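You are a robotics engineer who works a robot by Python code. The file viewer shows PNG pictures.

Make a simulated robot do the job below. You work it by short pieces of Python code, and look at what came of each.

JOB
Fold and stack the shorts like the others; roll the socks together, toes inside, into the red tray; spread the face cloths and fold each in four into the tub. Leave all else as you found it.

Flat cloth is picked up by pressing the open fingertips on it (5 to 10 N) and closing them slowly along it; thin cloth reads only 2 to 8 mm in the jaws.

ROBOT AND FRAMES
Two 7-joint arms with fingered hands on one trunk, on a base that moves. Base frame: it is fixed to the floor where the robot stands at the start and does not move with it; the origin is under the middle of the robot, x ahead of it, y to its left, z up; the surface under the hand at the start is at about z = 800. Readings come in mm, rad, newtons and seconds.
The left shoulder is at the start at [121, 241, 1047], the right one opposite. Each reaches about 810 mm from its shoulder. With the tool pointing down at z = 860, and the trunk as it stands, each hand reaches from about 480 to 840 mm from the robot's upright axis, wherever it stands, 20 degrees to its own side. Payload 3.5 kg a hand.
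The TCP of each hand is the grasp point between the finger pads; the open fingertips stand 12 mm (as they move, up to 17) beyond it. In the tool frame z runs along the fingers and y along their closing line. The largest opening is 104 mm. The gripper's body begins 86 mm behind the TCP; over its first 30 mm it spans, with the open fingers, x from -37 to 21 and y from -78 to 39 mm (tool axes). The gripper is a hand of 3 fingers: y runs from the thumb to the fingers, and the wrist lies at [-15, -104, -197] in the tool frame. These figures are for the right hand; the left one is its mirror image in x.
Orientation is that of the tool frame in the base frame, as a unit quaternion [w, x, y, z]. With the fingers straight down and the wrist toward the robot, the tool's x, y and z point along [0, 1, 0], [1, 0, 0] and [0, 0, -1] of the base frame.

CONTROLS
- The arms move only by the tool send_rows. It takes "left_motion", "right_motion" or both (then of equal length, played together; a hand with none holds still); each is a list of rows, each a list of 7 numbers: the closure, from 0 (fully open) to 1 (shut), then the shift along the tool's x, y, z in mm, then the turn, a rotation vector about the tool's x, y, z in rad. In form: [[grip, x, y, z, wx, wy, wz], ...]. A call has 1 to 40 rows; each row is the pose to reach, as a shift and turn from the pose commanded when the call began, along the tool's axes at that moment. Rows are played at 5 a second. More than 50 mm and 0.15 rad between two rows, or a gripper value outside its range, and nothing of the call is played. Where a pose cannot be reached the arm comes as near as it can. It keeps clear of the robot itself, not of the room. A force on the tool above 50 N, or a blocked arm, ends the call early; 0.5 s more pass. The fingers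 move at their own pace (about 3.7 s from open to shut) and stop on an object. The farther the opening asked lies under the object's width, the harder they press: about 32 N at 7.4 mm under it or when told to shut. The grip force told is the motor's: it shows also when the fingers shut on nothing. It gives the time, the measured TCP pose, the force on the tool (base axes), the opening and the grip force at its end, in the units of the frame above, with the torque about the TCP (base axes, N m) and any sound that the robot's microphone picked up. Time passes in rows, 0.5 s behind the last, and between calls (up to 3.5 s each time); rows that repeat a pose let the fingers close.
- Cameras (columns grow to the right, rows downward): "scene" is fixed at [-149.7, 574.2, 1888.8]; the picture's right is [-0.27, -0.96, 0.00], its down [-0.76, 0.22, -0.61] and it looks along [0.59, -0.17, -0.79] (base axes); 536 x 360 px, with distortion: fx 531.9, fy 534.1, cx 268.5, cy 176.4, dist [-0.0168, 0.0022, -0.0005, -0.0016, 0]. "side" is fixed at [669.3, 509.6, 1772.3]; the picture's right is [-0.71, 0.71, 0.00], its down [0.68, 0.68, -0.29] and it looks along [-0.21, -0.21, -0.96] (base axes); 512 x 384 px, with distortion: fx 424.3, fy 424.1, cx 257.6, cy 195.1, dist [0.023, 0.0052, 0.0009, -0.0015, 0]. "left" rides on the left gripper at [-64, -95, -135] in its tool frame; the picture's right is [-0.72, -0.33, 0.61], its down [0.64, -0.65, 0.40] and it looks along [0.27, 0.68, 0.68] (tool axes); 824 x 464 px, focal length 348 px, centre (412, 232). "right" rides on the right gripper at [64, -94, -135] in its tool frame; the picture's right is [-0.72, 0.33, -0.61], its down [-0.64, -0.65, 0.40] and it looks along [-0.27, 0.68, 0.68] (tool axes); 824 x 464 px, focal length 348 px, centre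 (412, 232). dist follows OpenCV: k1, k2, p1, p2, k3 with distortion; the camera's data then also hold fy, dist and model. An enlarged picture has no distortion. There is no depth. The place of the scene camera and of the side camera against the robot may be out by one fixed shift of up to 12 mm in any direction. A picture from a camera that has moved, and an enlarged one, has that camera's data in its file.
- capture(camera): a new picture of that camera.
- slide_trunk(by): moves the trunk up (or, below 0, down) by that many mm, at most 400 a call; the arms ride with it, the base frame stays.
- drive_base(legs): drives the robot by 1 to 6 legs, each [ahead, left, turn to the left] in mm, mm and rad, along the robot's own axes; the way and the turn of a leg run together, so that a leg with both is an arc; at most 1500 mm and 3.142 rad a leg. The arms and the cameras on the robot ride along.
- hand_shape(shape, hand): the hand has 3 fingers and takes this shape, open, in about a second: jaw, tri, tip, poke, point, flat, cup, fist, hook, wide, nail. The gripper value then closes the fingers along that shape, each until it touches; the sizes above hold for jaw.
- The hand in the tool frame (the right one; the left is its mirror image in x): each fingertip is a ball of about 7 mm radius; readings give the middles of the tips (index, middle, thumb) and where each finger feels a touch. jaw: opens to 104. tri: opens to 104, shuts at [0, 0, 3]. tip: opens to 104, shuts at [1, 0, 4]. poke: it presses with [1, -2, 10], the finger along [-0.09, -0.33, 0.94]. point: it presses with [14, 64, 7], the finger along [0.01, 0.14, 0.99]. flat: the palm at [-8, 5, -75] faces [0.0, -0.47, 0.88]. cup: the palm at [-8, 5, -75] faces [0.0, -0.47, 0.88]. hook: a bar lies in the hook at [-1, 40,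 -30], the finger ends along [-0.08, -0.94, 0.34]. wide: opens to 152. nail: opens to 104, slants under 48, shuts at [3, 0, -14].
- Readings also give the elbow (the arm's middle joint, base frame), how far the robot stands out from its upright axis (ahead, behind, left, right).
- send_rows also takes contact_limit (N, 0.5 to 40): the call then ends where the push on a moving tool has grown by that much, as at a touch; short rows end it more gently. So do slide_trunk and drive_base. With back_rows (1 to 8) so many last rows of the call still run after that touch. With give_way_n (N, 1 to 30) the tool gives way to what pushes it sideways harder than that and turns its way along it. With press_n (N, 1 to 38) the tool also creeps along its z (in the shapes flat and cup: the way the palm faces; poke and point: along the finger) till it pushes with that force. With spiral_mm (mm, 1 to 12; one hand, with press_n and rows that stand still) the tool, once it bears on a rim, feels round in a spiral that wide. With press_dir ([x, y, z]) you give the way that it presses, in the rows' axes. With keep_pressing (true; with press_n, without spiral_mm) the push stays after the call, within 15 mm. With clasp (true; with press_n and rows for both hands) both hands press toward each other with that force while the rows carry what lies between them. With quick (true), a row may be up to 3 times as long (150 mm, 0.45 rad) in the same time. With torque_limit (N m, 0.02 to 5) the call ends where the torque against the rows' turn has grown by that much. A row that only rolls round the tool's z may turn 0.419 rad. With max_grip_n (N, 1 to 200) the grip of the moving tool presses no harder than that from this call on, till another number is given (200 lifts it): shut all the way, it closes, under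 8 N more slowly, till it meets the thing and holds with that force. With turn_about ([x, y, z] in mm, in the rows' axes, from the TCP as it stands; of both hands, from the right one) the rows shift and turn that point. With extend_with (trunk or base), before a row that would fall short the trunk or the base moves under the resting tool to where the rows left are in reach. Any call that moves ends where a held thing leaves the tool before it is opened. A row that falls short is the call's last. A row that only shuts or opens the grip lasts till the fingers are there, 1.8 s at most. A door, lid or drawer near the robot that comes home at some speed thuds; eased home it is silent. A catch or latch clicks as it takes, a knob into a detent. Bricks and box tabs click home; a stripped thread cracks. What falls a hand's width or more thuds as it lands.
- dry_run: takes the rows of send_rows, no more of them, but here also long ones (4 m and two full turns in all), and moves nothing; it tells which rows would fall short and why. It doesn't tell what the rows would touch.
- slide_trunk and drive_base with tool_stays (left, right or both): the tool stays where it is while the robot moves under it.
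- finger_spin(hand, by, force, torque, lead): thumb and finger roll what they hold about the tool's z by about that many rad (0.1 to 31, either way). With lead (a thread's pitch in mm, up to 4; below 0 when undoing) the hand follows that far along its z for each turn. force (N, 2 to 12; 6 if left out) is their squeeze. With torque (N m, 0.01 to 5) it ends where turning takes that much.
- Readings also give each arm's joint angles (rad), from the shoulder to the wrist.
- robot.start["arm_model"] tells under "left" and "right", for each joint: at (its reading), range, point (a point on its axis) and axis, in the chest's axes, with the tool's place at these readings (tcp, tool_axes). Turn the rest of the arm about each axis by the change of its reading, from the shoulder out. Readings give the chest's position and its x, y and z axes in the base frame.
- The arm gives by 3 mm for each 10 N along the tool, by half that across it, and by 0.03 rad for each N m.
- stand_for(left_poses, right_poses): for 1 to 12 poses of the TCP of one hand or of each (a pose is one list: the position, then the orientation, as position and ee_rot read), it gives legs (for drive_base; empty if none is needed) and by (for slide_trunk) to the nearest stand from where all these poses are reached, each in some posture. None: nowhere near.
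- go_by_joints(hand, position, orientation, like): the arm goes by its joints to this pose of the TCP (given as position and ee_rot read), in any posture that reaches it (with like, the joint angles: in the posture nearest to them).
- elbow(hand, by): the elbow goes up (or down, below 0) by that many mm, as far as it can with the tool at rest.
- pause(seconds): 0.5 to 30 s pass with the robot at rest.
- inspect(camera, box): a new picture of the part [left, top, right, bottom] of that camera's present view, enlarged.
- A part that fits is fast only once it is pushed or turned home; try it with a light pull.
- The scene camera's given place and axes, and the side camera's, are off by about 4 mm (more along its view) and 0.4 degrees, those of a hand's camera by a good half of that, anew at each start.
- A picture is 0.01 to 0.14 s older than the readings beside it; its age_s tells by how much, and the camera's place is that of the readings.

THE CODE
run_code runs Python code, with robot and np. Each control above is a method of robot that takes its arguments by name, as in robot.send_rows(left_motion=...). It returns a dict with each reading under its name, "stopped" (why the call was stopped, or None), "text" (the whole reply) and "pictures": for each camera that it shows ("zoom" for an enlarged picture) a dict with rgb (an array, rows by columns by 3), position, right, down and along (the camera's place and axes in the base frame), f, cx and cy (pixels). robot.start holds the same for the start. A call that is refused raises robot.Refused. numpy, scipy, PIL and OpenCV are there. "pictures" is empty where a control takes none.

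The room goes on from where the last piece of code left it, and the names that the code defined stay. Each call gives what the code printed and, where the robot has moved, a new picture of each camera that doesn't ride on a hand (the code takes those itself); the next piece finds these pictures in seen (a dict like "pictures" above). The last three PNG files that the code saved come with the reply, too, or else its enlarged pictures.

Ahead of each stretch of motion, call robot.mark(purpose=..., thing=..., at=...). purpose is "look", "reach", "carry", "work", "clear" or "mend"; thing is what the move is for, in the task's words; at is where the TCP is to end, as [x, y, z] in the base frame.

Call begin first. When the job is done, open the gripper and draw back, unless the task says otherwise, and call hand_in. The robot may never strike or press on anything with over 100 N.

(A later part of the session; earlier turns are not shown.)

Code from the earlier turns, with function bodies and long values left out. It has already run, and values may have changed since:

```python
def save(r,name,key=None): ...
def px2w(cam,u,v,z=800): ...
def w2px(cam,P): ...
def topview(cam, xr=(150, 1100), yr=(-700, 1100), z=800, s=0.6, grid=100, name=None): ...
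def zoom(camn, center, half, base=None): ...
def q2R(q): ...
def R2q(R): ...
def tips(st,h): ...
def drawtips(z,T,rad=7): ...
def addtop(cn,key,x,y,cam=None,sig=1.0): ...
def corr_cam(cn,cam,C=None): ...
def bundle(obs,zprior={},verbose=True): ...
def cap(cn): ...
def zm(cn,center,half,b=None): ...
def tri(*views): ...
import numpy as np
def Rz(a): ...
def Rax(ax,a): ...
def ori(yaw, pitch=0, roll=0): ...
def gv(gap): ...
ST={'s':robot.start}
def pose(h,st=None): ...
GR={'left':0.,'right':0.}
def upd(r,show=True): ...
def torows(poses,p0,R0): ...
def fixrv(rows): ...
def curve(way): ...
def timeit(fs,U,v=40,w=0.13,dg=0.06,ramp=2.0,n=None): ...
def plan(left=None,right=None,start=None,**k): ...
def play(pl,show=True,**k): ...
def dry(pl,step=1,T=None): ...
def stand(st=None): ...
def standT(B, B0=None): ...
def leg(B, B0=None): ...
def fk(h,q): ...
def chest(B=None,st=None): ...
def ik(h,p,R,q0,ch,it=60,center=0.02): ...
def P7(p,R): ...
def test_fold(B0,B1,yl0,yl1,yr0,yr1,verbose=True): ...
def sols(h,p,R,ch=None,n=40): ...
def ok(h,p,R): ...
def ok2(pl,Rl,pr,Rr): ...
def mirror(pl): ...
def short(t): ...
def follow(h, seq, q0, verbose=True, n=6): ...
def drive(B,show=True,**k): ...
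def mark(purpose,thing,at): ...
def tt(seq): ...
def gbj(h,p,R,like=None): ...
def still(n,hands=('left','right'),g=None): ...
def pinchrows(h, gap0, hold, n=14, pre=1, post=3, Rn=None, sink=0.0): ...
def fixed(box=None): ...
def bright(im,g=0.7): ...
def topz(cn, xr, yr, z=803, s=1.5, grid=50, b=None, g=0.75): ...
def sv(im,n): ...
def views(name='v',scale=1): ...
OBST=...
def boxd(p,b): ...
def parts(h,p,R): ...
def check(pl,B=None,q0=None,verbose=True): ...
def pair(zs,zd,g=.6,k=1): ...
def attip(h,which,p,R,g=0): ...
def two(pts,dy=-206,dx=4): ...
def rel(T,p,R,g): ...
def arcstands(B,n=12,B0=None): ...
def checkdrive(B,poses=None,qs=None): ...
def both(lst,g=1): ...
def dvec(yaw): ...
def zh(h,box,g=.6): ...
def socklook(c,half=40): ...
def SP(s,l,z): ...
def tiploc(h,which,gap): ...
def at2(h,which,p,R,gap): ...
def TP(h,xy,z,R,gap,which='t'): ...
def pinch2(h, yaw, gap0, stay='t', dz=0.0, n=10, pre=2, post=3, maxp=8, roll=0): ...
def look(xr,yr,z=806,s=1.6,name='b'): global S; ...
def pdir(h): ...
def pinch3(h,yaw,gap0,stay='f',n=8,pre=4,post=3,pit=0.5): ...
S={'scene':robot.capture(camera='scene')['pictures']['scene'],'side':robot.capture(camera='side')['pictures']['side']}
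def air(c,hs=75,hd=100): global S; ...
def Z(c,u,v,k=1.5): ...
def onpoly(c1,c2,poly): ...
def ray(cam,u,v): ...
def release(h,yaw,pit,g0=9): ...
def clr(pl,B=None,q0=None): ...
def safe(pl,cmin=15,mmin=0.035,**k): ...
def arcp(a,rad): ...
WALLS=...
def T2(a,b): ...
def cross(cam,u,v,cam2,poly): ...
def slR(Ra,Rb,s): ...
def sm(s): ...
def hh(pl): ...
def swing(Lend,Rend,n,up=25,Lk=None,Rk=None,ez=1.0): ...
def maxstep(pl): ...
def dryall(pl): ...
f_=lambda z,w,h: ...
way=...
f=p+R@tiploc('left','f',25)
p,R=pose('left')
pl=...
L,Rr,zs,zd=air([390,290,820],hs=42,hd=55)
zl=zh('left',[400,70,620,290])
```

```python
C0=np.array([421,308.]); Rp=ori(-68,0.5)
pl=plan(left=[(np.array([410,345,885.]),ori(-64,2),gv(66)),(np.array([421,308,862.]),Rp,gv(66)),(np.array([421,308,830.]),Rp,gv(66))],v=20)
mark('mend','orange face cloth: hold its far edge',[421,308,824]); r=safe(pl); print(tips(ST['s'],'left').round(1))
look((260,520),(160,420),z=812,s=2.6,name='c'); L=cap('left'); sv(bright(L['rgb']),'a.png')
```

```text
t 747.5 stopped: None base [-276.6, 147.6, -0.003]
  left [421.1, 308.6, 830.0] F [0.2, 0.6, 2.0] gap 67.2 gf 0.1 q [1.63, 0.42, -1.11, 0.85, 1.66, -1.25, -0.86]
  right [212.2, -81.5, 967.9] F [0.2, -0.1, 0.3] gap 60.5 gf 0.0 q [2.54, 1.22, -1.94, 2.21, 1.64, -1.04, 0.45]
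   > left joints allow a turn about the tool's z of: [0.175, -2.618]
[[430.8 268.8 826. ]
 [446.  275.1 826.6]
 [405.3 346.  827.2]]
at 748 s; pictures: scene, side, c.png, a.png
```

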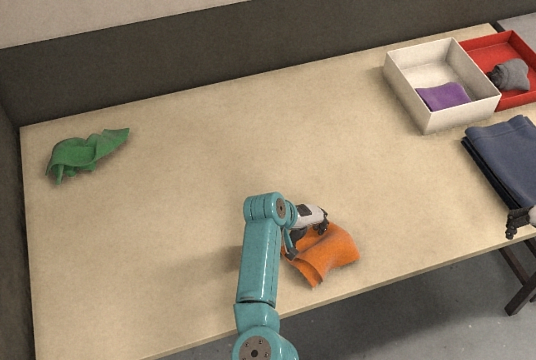

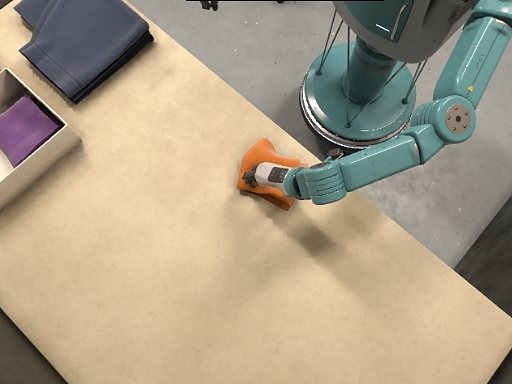

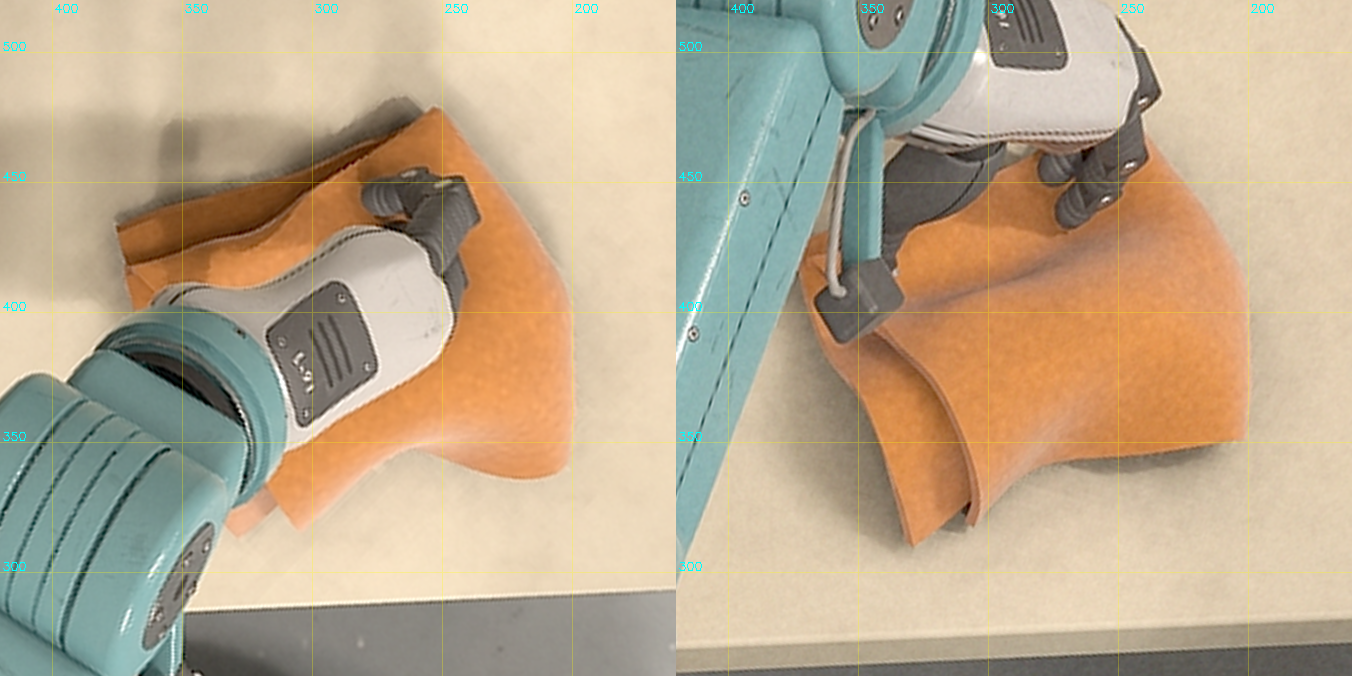

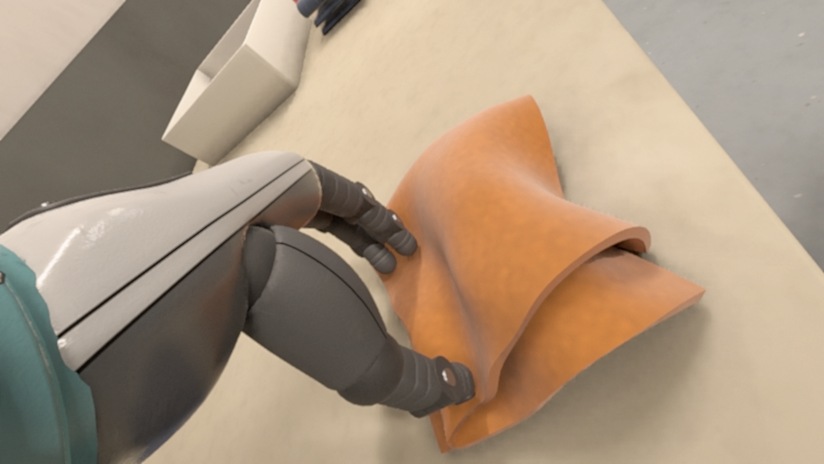

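```python
look((250,550),(150,430),z=815,s=2.2,name='b')
L,Rr=views('a')
sv(np.hstack([f_(S['scene'],804,540),f_(S['side'],720,540)]),'c.png')
```

```text
at 748 s; pictures: b.png, a.png, c.png
```

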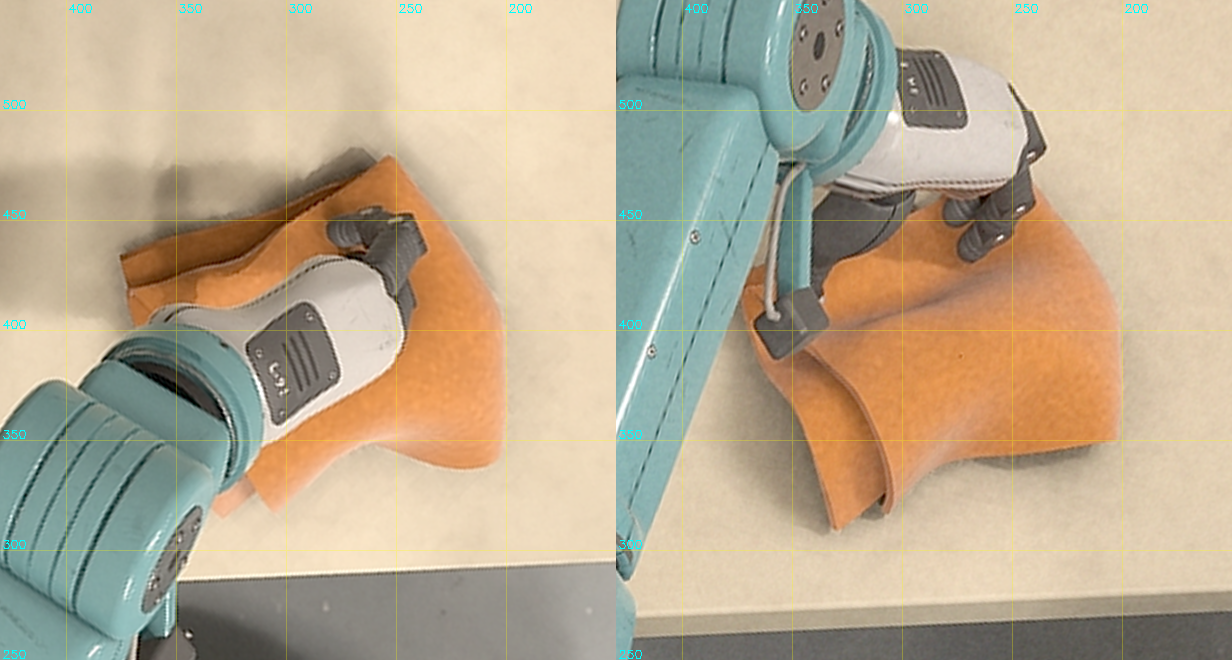

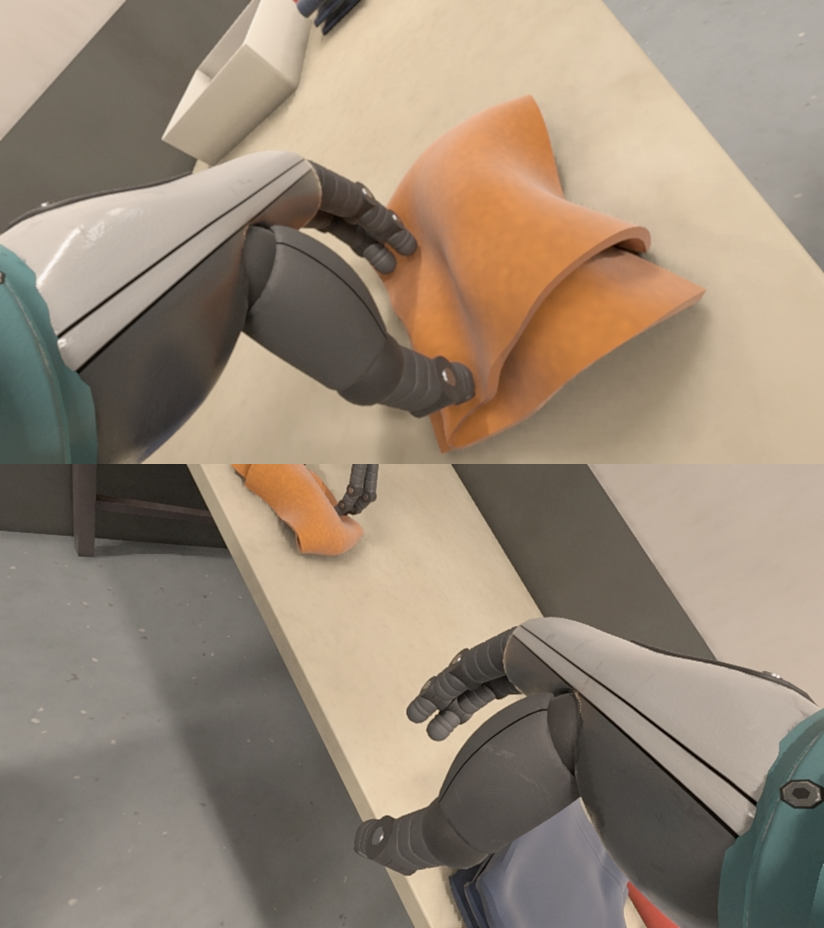

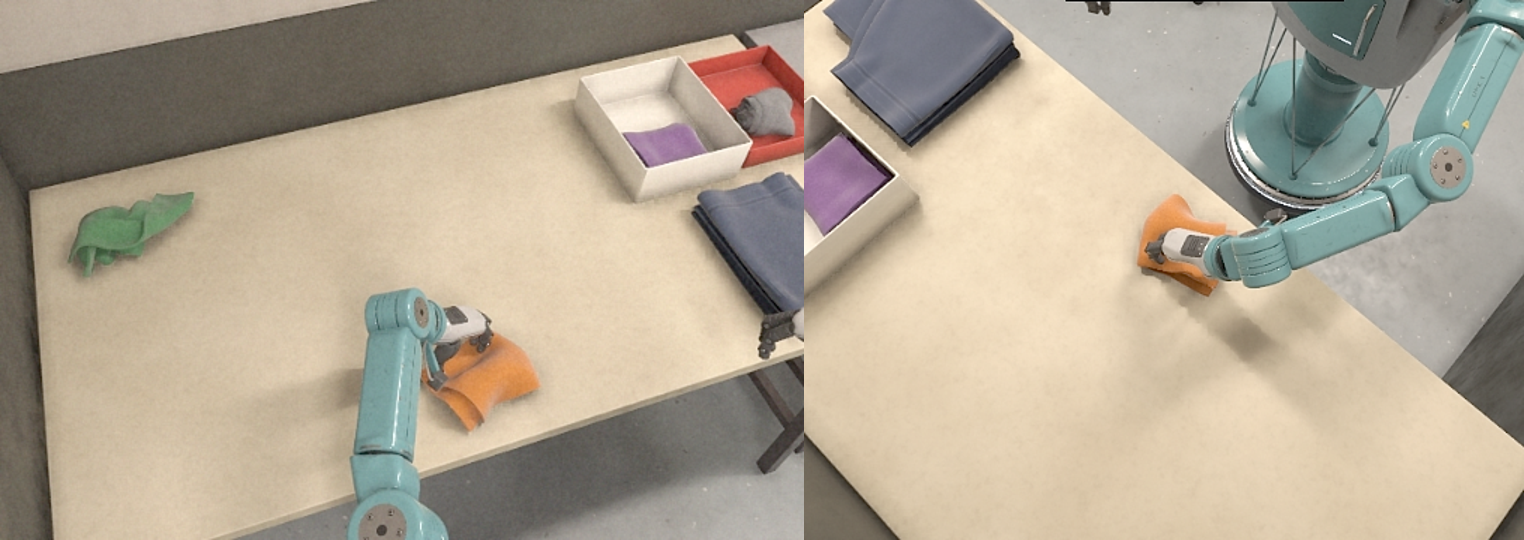

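```python
p0,R0=pose('left'); g=GR['left']; print(p0,ST['s']['left_finger_gap'])
rows=[(p0+[0,0,-1.5],R0,g),(p0+[0,0,-3],R0,g),(p0+[0,0,-4],R0,g),(p0+[0,0,-4.5],R0,g)]
n=12; pe=np.array([303,296,p0[2]-4.5])
for i in range(1,n+1):
    u=i/n; s=0.5*u+0.5*sm(u); sy=min(1,s*1.4)
    rows.append((rows[3][0]+(pe-rows[3][0])*s,ori(-68+(-87.5+68)*sy,0.5),g))
pl={'left':rows}; check(pl); dryall(pl)
mark('mend','orange face cloth',pe)
r=safe(pl,press_n=8,press_dir=pdir('left'))
print(tips(ST['s'],'left').round())
look((180,460),(150,430),z=812,s=2.2,name='b')
L,Rr=views('a')
```

```text
[421.1 308.6 830. ] 67.2
left clearance (82, 'palm', 'table', 3) joint margin (np.float64(0.64), 6, 11) ikerr 0 q_end [ 1.49  0.67 -1.1   1.46  1.74 -1.33 -0.85]
every row is in reach
left fingertips at the last pose, as now bent (base frame): [[298.0, 256.0, 821.0], [315.0, 257.0, 821.0], [301.0, 337.0, 822.0]]
t 751.2 stopped: None base [-276.6, 147.6, -0.003]
  left [304.5, 295.7, 824.2] F [3.2, 1.7, 9.8] gap 68.8 gf 0.0 q [1.46, 0.66, -1.06, 1.45, 1.72, -1.34, -0.85]
  right [212.0, -81.6, 968.0] F [0.1, 0.1, 0.3] gap 60.5 gf 0.0 q [2.54, 1.22, -1.94, 2.21, 1.64, -1.04, 0.45]
   > left joints allow a turn about the tool's z of: [2.094, -3.665]
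[[301. 256. 820.]
 [317. 256. 821.]
 [302. 336. 821.]]
at 754 s; pictures: scene, side, b.png, a.png
```

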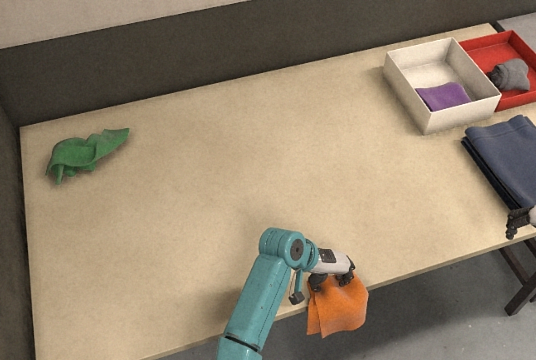

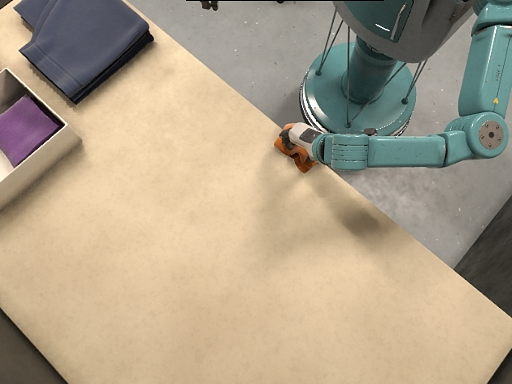

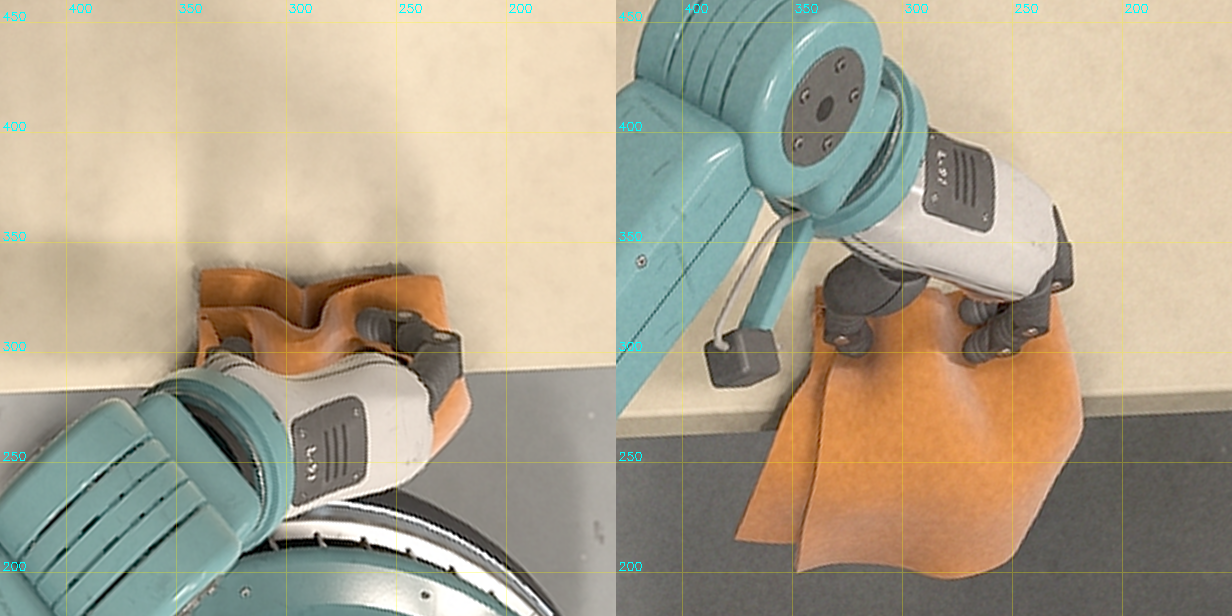

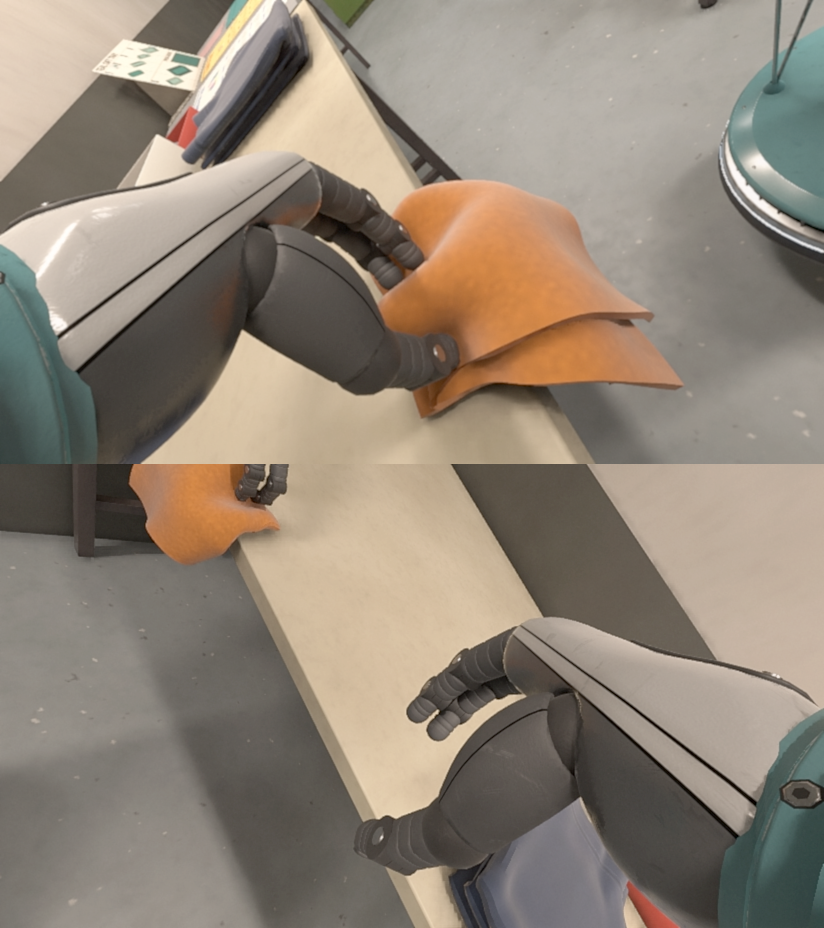

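```python
z1=zh('left',[370,160,720,430]); z2=zh('right',[90,0,320,130]); zs=zm('scene',[270,290,820],55); zd=zm('side',[290,290,820],50)
sv(np.vstack([np.hstack([f_(z1,760,586),f_(zs,760,586)]),np.hstack([f_(z2,760,430),f_(zd,760,430)])]),'a.png')
```

```text
at 754 s; pictures: a.png
```

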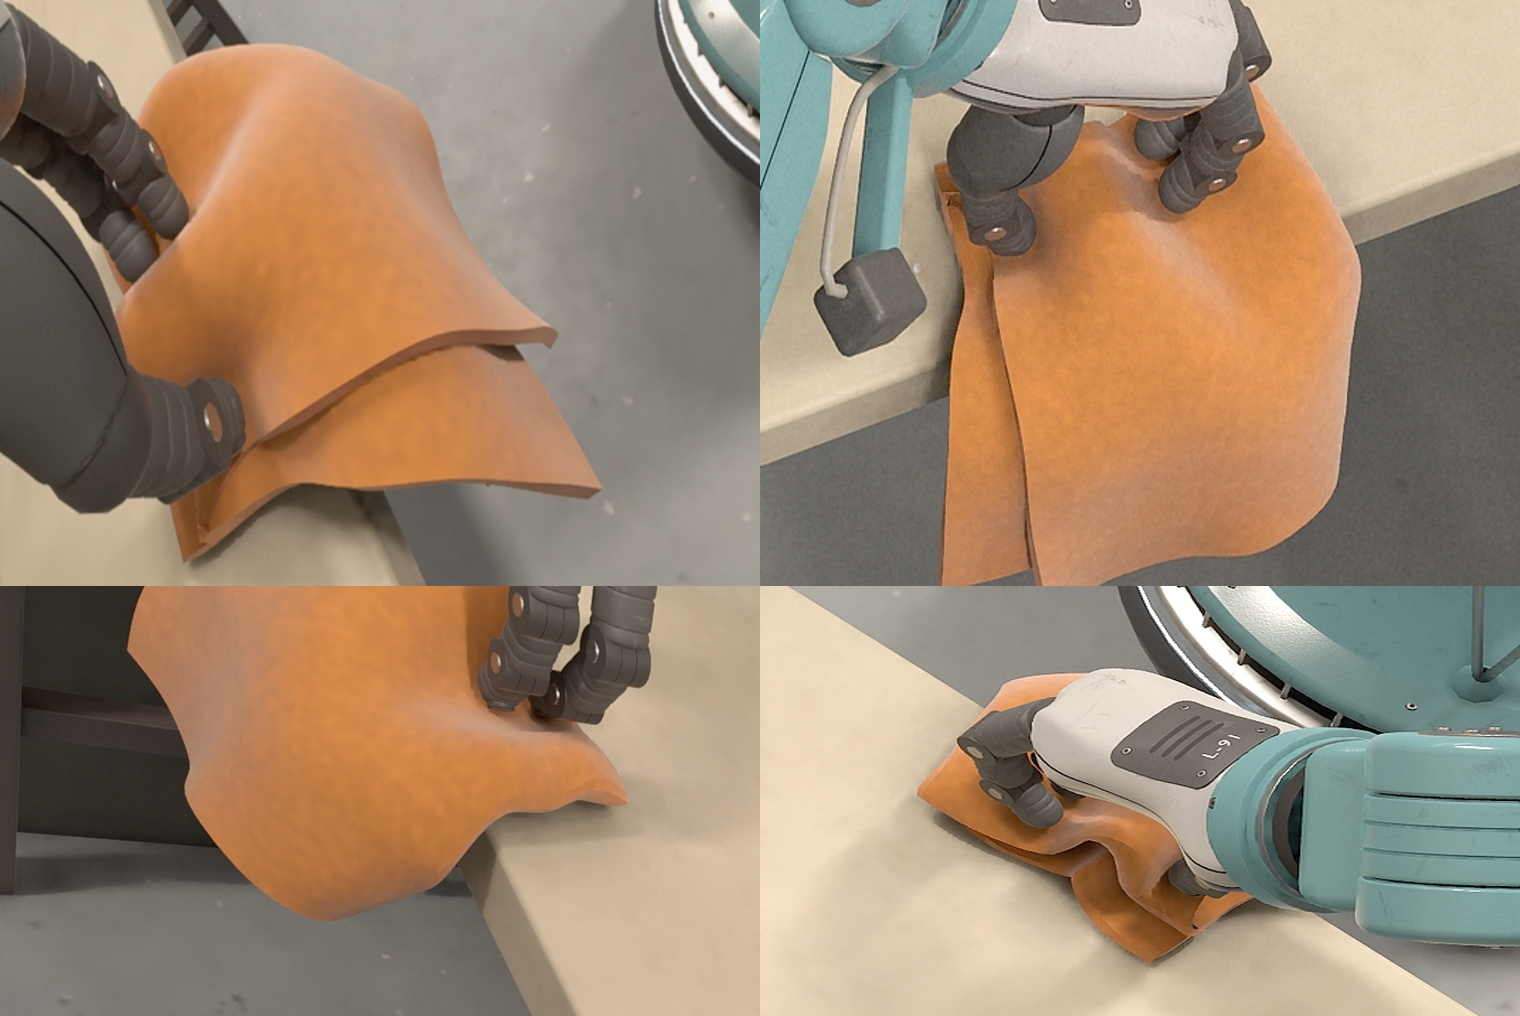

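```python
def simcam(h,p,R):
    s=1 if h=='right' else -1
    return dict(position=p+R@np.array([64*s,-94,-135.]),right=R@np.array([-0.72,0.33*s,-0.61*s]),down=R@np.array([-0.64*s,-0.65,0.40]),along=R@np.array([-0.27*s,0.68,0.68]),f=348,cx=412,cy=232)
c=simcam('right',*pose('right')); print(c['position'],Rr['position'],c['right'],Rr['right'])
P=np.array([[200,350,800],[200,250,790],[286,340,800],[286,230,800]],float)
for p,yw,pt in [((130,250,750),20,60),((130,250,750),35,55),((120,230,760),25,70),((150,270,745),30,60),((130,280,770),15,55)]:
    R=ori(yw,pt); p=np.array(p,float); c=simcam('right',p,R)
    pl=plan(right=[((170,120,880),ori(yw,pt*0.5),gv(64)),(p,R,gv(70))])
    print(p,yw,pt,'cam',c['position'].round(),w2px(c,P).round().tolist(),len(pl['right'])); check(pl); dryall(pl)
# tub with right hand
OB0=dict(OBST); OBST.pop('tub'); OBST.update(WALLS)
for B in [(45,0,0),(45,-60,0),(45,-150,0),(50,-250,0),(50,-300,15),(50,-340,22)]:
    print('stand',B)
    for seq in [[((800,-211,1000),ori(0,20)),((830,-211,930),ori(0,5)),((770,-211,845),ori(0,20))]]:
        ps=[(np.array(p,float),R,1.0) for p,R in seq]
        pl={'right':[ps[0]]*3+[ps[1]]*2+[ps[2]]*2}
        try: check(pl,B=B)
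        except Exception as e: print(e)
OBST.clear(); OBST.update(OB0)
```

```text
[  95.01318398  -80.70900011 1100.17522838] [  91.3013882   -79.97899231 1102.51039967] [ 0.65155965 -0.43734174  0.6193563 ] [ 0.64815876 -0.44034271  0.62117629]
[130. 250. 750.] 20 60 cam [-46. 254. 736.] [[328.0, 169.0], [428.0, 260.0], [348.0, 211.0], [438.0, 279.0]] 13
right clearance (146, 'elbow', 'table', 10) joint margin (np.float64(0.03), 4, 3) ikerr 32 q_end [ 1.27 -0.09 -2.29  1.85 -0.77 -1.98  1.91]
right hand would fall short: row 4, 5, 6, 7, 8, 9, 10, 11, 12, 13 (row 4: joint 4 at its end (1 is at the shoulder); short by 10.0 mm and 0.035 rad; another posture of the arm reaches the last pose; with extend_with the robot looks for a place from which the rows are in reach)
right fingertips at the last pose, as now bent (base frame): [[149.0, 263.0, 780.0], [155.0, 247.0, 780.0], [115.0, 244.0,
[130. 250. 750.] 35 55 cam [-41. 208. 750.] [[362.0, 187.0], [456.0, 270.0], [394.0, 230.0], [484.0, 295.0]] 13
right clearance (149, 'elbow', 'table', 11) joint margin (np.float64(0.03), 4, 3) ikerr 26 q_end [ 1.28  0.16 -2.19  2.01 -0.88 -1.56  1.86]
right hand would fall short: row 5, 6, 7, 8, 9, 10, 11, 12, 13 (row 5: joint 4 at its end (1 is at the shoulder); short by 25.0 mm and 0.052 rad; another posture of the arm reaches the last pose; with extend_with the robot looks for a place from which the rows are in reach)
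right fingertips at the last pose, as now bent (base frame): [[147.0, 269.0, 778.0], [157.0, 255.0, 778.0], [115.0, 239.0, 71
[120. 230. 760.] 25 70 cam [-51. 221. 718.] [[292.0, 200.0], [391.0, 277.0], [317.0, 247.0], [409.0, 306.0]] 13
right clearance (146, 'elbow', 'table', 10) joint margin (np.float64(0.03), 4, 3) ikerr 39 q_end [ 1.26 -0.02 -2.38  1.84 -1.03 -1.98  1.93]
right hand would fall short: row 4, 5, 6, 7, 8, 9, 10, 11, 12, 13 (row 4: joint 4 at its end (1 is at the shoulder); short by 13.0 mm and 0.035 rad; another posture of the arm reaches the last pose; with extend_with the robot looks for a place from which the rows are in reach)
right fingertips at the last pose, as now bent (base frame): [[133.0, 242.0, 793.0], [140.0, 227.0, 793.0], [112.0, 226.0,
[150. 270. 745.] 30 60 cam [-24. 243. 731.] [[364.0, 184.0], [473.0, 274.0], [388.0, 232.0], [487.0, 300.0]] 13
right clearance (146, 'elbow', 'table', 10) joint margin (np.float64(0.03), 4, 3) ikerr 33 q_end [ 1.31 -0.   -2.26  1.83 -0.84 -1.7   1.97]
right hand would fall short: row 4, 5, 6, 7, 8, 9, 10, 11, 12, 13 (row 4: joint 4 at its end (1 is at the shoulder); short by 10.0 mm and 0.017 rad; another posture of the arm reaches the last pose; with extend_with the robot looks for a place from which the rows are in reach)
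right fingertips at the last pose, as now bent (base frame): [[167.0, 286.0, 775.0], [175.0, 271.0, 775.0], [137.0, 262.0,
[130. 280. 770.] 15 55 cam [-45. 299. 770.] [[343.0, 197.0], [444.0, 297.0], [358.0, 224.0], [448.0, 296.0]] 13
right clearance (179, 'elbow', 'table', 12) joint margin (np.float64(0.03), 2, 9) ikerr 32 q_end [ 1.54 -0.37 -2.33  1.76 -0.2  -1.98  2.16]
right hand would fall short: row 4, 5, 6, 7, 8, 9, 10, 11, 12, 13 (row 4: joint 4 at its end (1 is at the shoulder); short by 17.0 mm and 0.035 rad; the last pose is in reach with the trunk moved by 50.0 mm; with extend_with the robot looks for a place from which the rows are in reach)
right fingertips at the last pose, as now bent (base frame): [[153.0, 292.0, 798.0], [157.0, 276.0, 798.0], [112.
stand (45, 0, 0)
right clearance (24, 'cam', 'tubN', 5) joint margin (np.float64(0.41), 3, 5) ikerr 0 q_end [ 2.11  0.65 -2.15  1.61  0.62 -0.76  1.59]
stand (45, -60, 0)
right clearance (24, 'cam', 'tubN', 5) joint margin (np.float64(0.4), 3, 5) ikerr 0 q_end [ 2.12  0.48 -2.16  1.58  0.65 -0.83  1.69]
stand (45, -150, 0)
right clearance (24, 'cam', 'tubN', 5) joint margin (np.float64(0.38), 2, 3) ikerr 0 q_end [ 2.11  0.22 -2.17  1.45  0.74 -0.9   1.76]
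stand (50, -250, 0)
right clearance (24, 'cam', 'tubN', 5) joint margin (np.float64(0.15), 2, 3) ikerr 32 q_end [ 2.07 -0.07 -2.15  1.2   0.88 -0.95  1.74]
stand (50, -300, 15)
right clearance (24, 'cam', 'tubN', 5) joint margin (np.float64(0.39), 3, 5) ikerr 0 q_end [ 2.12  0.22 -2.17  1.46  0.81 -1.13  1.89]
stand (50, -340, 22)
right clearance (24, 'cam', 'tubN', 5) joint margin (np.float64(0.39), 3, 5) ikerr 0 q_end [ 2.12  0.3  -2.17  1.51  0.8  -1.21  1.92]
at 754 s; pictures: scene, side
```

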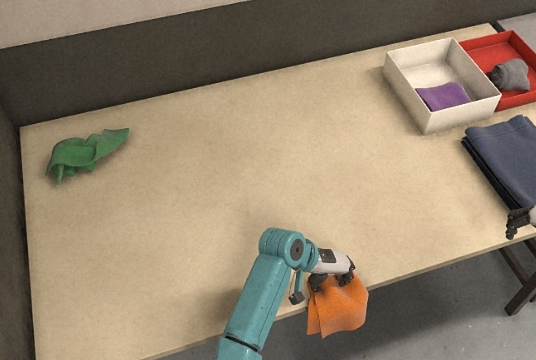

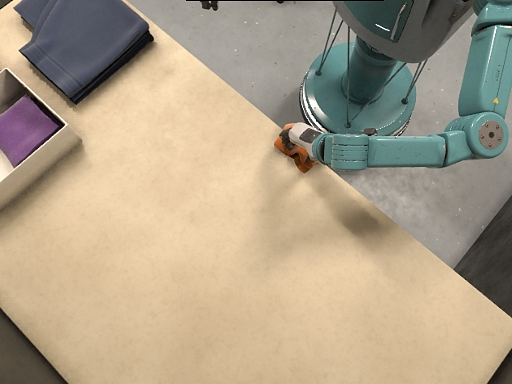

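```python
zs=zm('scene',[255,300,810],62); z1=zh('left',[370,160,720,430]); z2=zh('right',[90,0,320,130])
print(zs['rgb'].shape,z1['rgb'].shape,z2['rgb'].shape)
sv(np.hstack([bright(zs['rgb'],.6)]),'a.png'); sv(bright(z1['rgb'],.6),'b.png'); sv(bright(z2['rgb'],.6),'c.png')
```

```text
(357, 536, 3) (464, 824, 3) (464, 824, 3)
at 754 s; pictures: a.png, b.png, c.png
```

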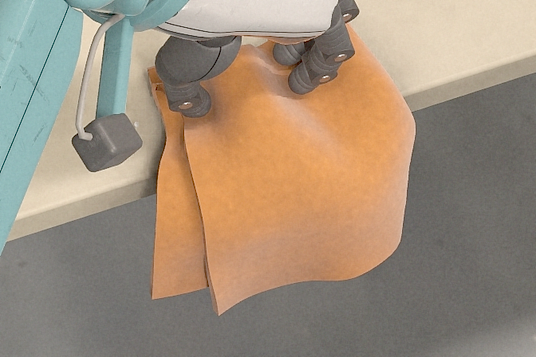

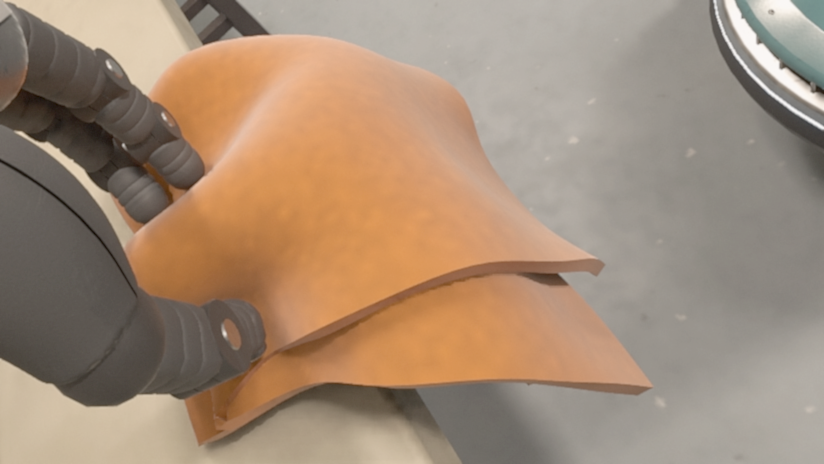

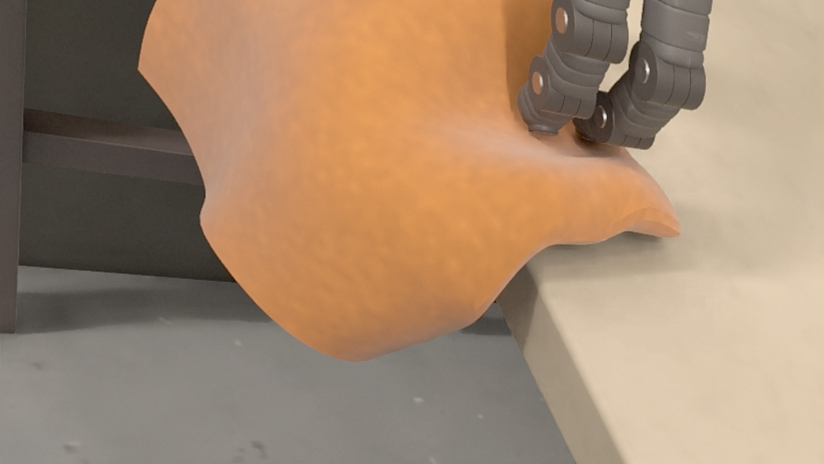

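```python
print('L4 near-left',tri((zs,219,315),(z1,605,265),(z2,139,68)))
print('L2 near-left',tri((zs,152,299),(z1,653,387)))
print('L2 far-left',tri((zs,149,68),(z1,200,445)))
print('near right',tri((zs,385,262),(z1,465,100),(z2,201,218)))
print('right bulge',tri((zs,415,125),(z1,180,62)))
```

```text
L4 near-left (array([219.3, 333.3, 747.5]), [1.3, 1.0, 0.6])
L2 near-left (array([232. , 365.3, 756.8]), [0.6, 0.6])
L2 far-left (array([328.6, 339.3, 814.8]), [0.3, 0.3])
near right (array([216. , 257.3, 760.8]), [11.3, 9.9, 3.6])
right bulge (array([276.2, 216.3, 810.9]), [12.3, 12.3])
at 754 s; pictures: none, as the robot has not moved
```

```python
p0,R0=pose('left'); g0=68.0; t0=p0+R0@tiploc('left','t',g0)
rows=[]; n=7
for i in range(1,n+1):
    g=g0+(103-g0)*i/n; ge=g-(103-g0)/n*0.5
    rows.append((t0+[1.5*i,0,0.3]-R0@tiploc('left','t',ge),R0,gv(g)))
rows.append((t0+[13,0,0.3]-R0@tiploc('left','t',103),R0,gv(103)))
pl={'left':rows}; check(pl)
mark('mend','orange face cloth',rows[-1][0])
r=safe(pl,press_n=8,press_dir=pdir('left'))
print(tips(ST['s'],'left').round())
look((180,460),(150,430),z=812,s=2.2,name='b')
z1=zh('left',[330,140,760,440]); z2=zh('right',[70,0,340,160])
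sv(np.vstack([bright(z1['rgb'],.6),bright(z2['rgb'],.6)]),'a.png')
```

```text
left clearance (81, 'palm', 'table', 0) joint margin (np.float64(0.67), 6, 0) ikerr 0 q_end [ 1.49  0.59 -1.07  1.37  1.7  -1.34 -0.86]
t 755.7 stopped: None base [-276.6, 147.6, -0.003]
  left [316.4, 278.3, 821.1] F [-0.6, 1.7, 2.0] gap 94.1 gf 0.0 q [1.48, 0.59, -1.07, 1.37, 1.7, -1.34, -0.86]
  right [212.1, -81.5, 968.1] F [-0.1, 0.0, 0.5] gap 60.5 gf 0.1 q [2.54, 1.22, -1.94, 2.21, 1.64, -1.04, 0.45]
   > left joints allow a turn about the tool's z of: [1.222, -4.014]
[[313. 214. 822.]
 [330. 212. 820.]
 [314. 343. 822.]]
at 758 s; pictures: scene, side, b.png, a.png
```

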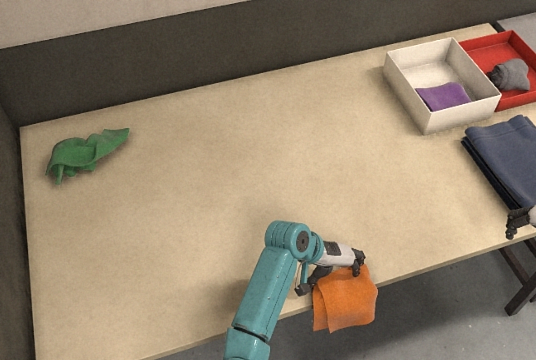

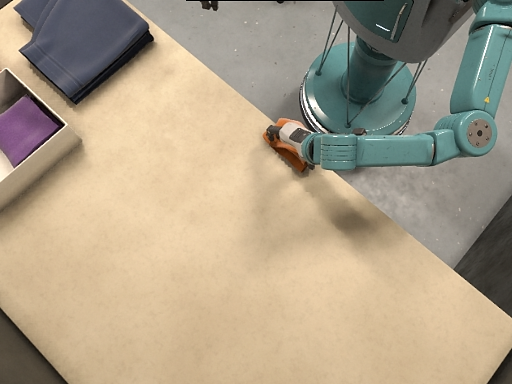

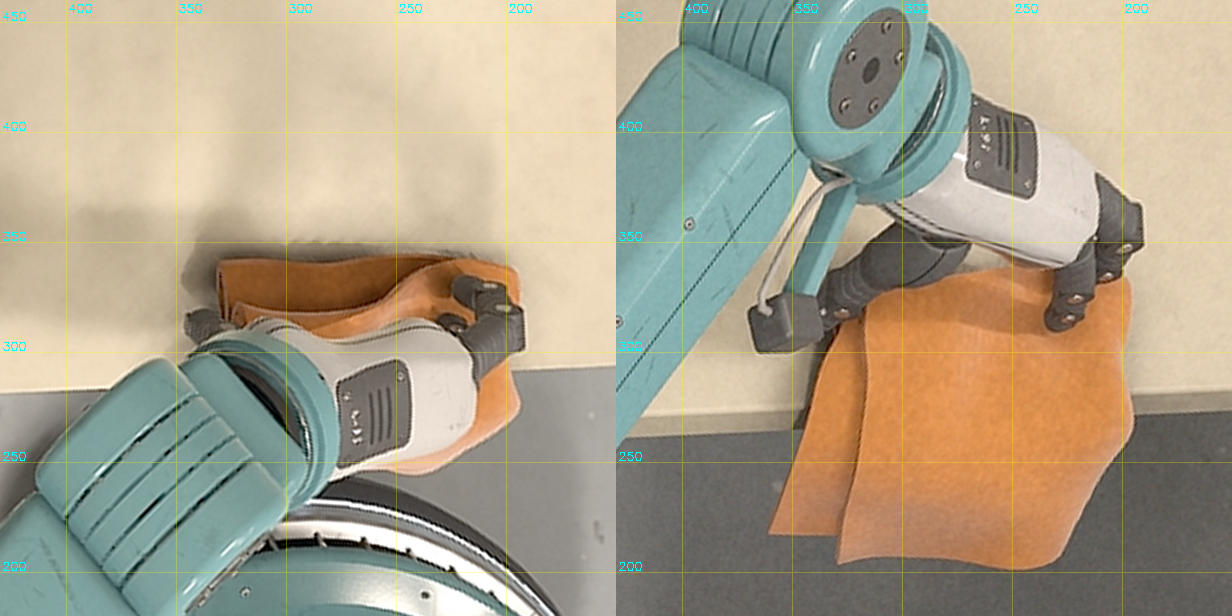

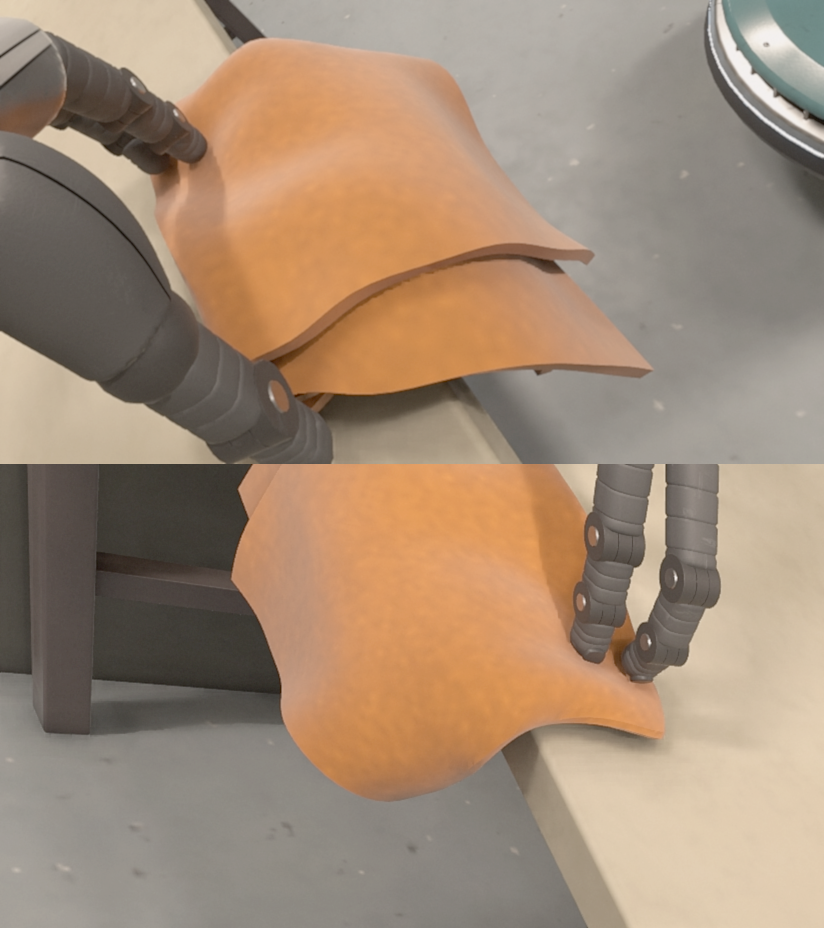

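```python
s=ST['s']; print(s['left_fingertips'])
p0,R0=pose('left'); T=tips(s,'left'); f0=T[:2].mean(0); floc=np.array(s['left_fingertips'])[:2].mean(0); print(f0,floc)
rows=[]
seq=[(-87.5,-2,103,0,-1.5),(-87.5,-6,103,0,-3),(-87.5,-11,103,0,-3.5),(-87.5,-15,103,0,-3.5),(-87,-17,98,.08,-3.5),(-86,-18,93,.25,-3.5),(-84,-19,88,.42,-3.5),(-82,-20,83,.58,-3.5),(-80,-20,78,.75,-3.5),(-78.5,-20,74,.9,-3.5),(-78,-19,74,1,-3.5)]
fend=tiploc('left','f',74)
for yw,pt,g,u,dz in seq:
    R=ori(yw,pt); loc=floc*(1-u)+fend*u
    rows.append((f0+[0,0,dz]-R@loc,R,gv(g)))
pl={'left':rows}; check(pl); dryall(pl)
mark('mend','orange face cloth',rows[-1][0])
r=safe(pl,press_n=6,press_dir=pdir('left'))
print(tips(ST['s'],'left').round())
look((180,460),(150,430),z=812,s=2.2,name='b')
z1=zh('left',[330,140,760,440]); z2=zh('right',[70,0,340,160])
sv(np.vstack([bright(z1['rgb'],.6),bright(z2['rgb'],.6)]),'a.png')
```

```text
[[-5.8, 64.4, 0.2], [10.9, 67.2, 2.2], [0.2, -64.4, -1.3]]
[321.7088652  212.65462198 820.81225878] [ 2.55 65.8   1.2 ]
left clearance (80, 'palm', 'table', 0) joint margin (np.float64(0.49), 6, 5) ikerr 0 q_end [ 1.65  0.42 -1.24  1.37  1.48 -1.49 -0.45]
every row is in reach
left fingertips at the last pose, as now bent (base frame): [[316.0, 208.0, 812.0], [333.0, 203.0, 810.0], [299.0, 307.0, 851.0]]
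t 763.4 stopped: stopped in row 11 (left hand): the held thing left the tool; the commanded pose is now the measured one base [-276.6, 147.6, -0.003]
  left [311.4, 252.5, 837.2] F [-1.1, 2.6, 9.5] gap 73.1 gf 0.0 q [1.65, 0.41, -1.22, 1.37, 1.46, -1.51, -0.46]
  right [211.8, -81.3, 968.4] F [-0.2, -0.3, 0.0] gap 60.5 gf 0.0 q [2.54, 1.22, -1.94, 2.21, 1.64, -1.04, 0.45]
   > left joints allow a turn about the tool's z of: [0.873, -2.967]
   > stopped in row 11 (left hand): the held thing left the tool; the commanded pose is now the measured one
[[314. 210. 818.]
 [331. 214. 819.]
 [302. 294. 848.]]
at 766 s; pictures: scene, side, b.png, a.png
```

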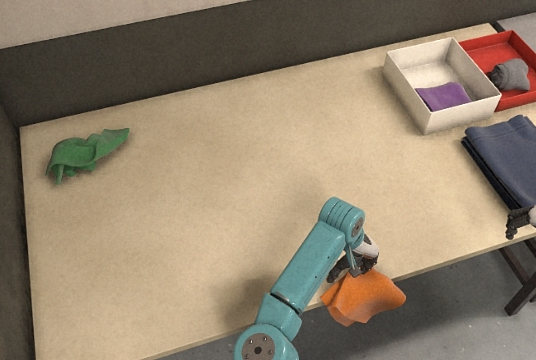

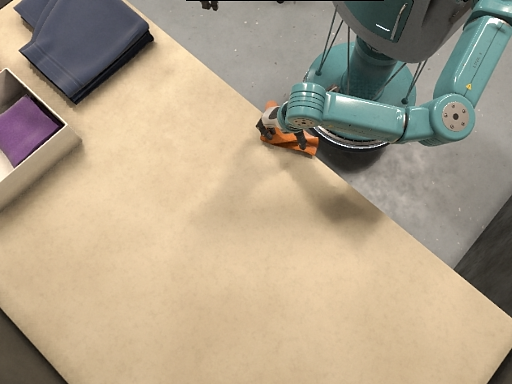

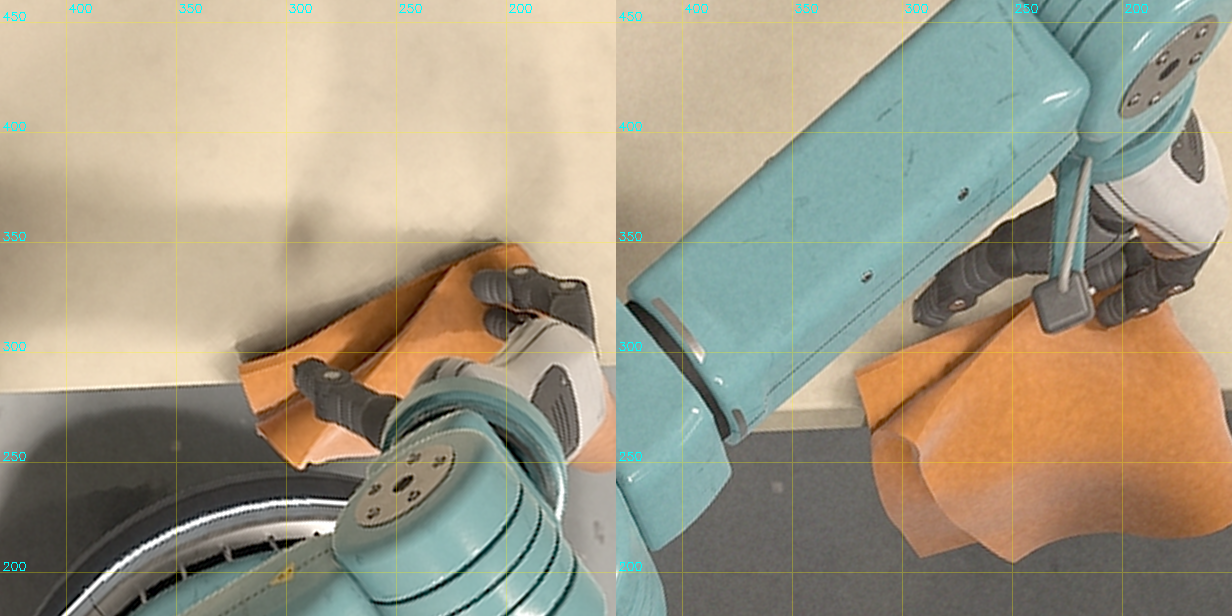

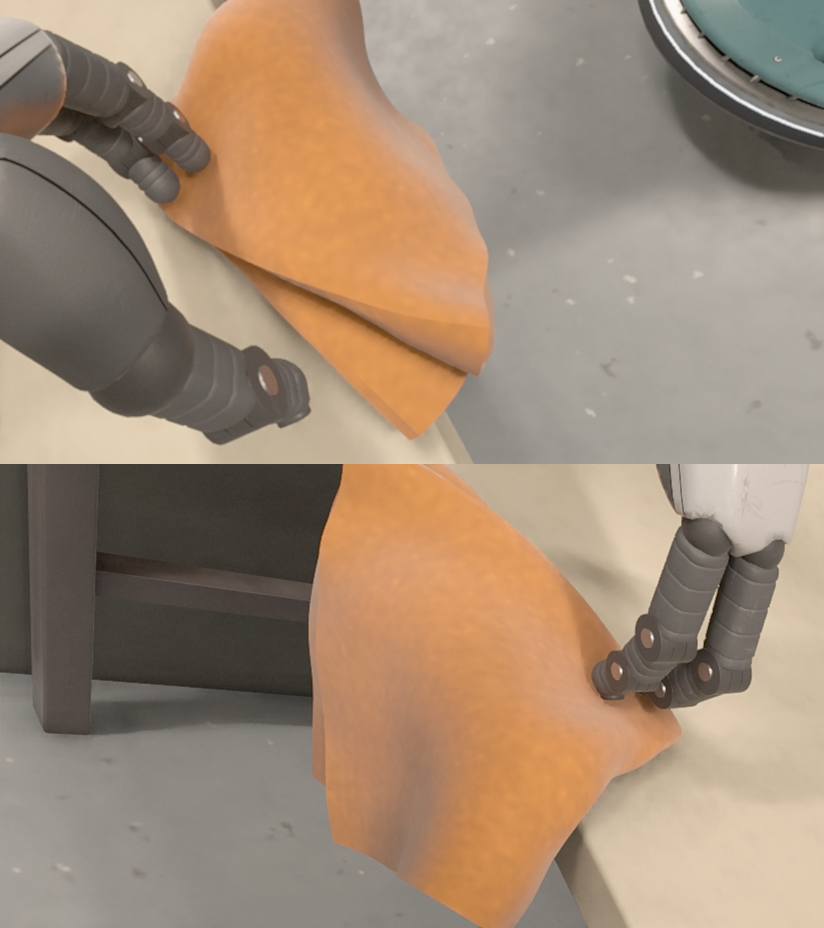

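```python
s=ST['s']; p0,R0=pose('left'); T=tips(s,'left'); f0=T[:2].mean(0); floc=np.array(s['left_fingertips'])[:2].mean(0); print(f0,floc,GR)
rows=[]; n=14; g=gv(74)
for i in range(1,n+1):
    u=i/n; s_=0.5*u+0.5*sm(u)
    R=ori(-78-16*min(1,s_*1.6),-19.5-3*min(1,u*3))
    rows.append((f0+dvec(-17)*165*s_+[0,0,-1.0]-R@floc,R,g))
pl={'left':rows}; check(pl); dryall(pl)
mark('mend','orange face cloth',rows[-1][0])
r=safe(pl,press_n=8,press_dir=pdir('left'))
print(tips(ST['s'],'left').round())
look((250,530),(50,330),z=812,s=2.2,name='b')
L,Rr=views('a')
```

```text
[322.35395155 211.86451143 818.71614181] [ 2.4  45.75  3.75] {'left': 0.28846153846153844, 'right': 0.42307692307692313}
left clearance (93, 'palm', 'table', 0) joint margin (np.float64(0.04), 4, 6) ikerr 86 q_end [ 1.84 -0.21 -1.27  0.07  1.48 -1.49 -1.36]
left hand would fall short: row 7, 8, 9, 10, 11, 12, 13, 14 (row 7: the arm is stretched; short by 6.0 mm and 0.017 rad; no clear posture reaches the last pose from here; it does with the base 100.0 mm ahead and 0.0 to the left and the trunk moved by -150.0; with extend_with the robot looks for a place from which the rows are in reach)
left fingertips at the last pose, as now bent (base frame): [[
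left clearance (93, 'palm', 'table', 0) joint margin (np.float64(0.04), 4, 6) ikerr 86 q_end [ 1.84 -0.21 -1.27  0.07  1.48 -1.49 -1.36]
Traceback (most recent call last):
  File "code278", line 9, in <module>
    r=safe(pl,press_n=8,press_dir=pdir('left'))
  File "code139", line 15, in safe
    check(pl); raise RuntimeError('path not clear: nothing moved')
               ^^^^^^^^^^^^^^^^^^^^^^^^^^^^^^^^^^^^^^^^^^^^^^^^^^^
RuntimeError: path not clear: nothing moved
at 766 s; pictures: scene, side
```

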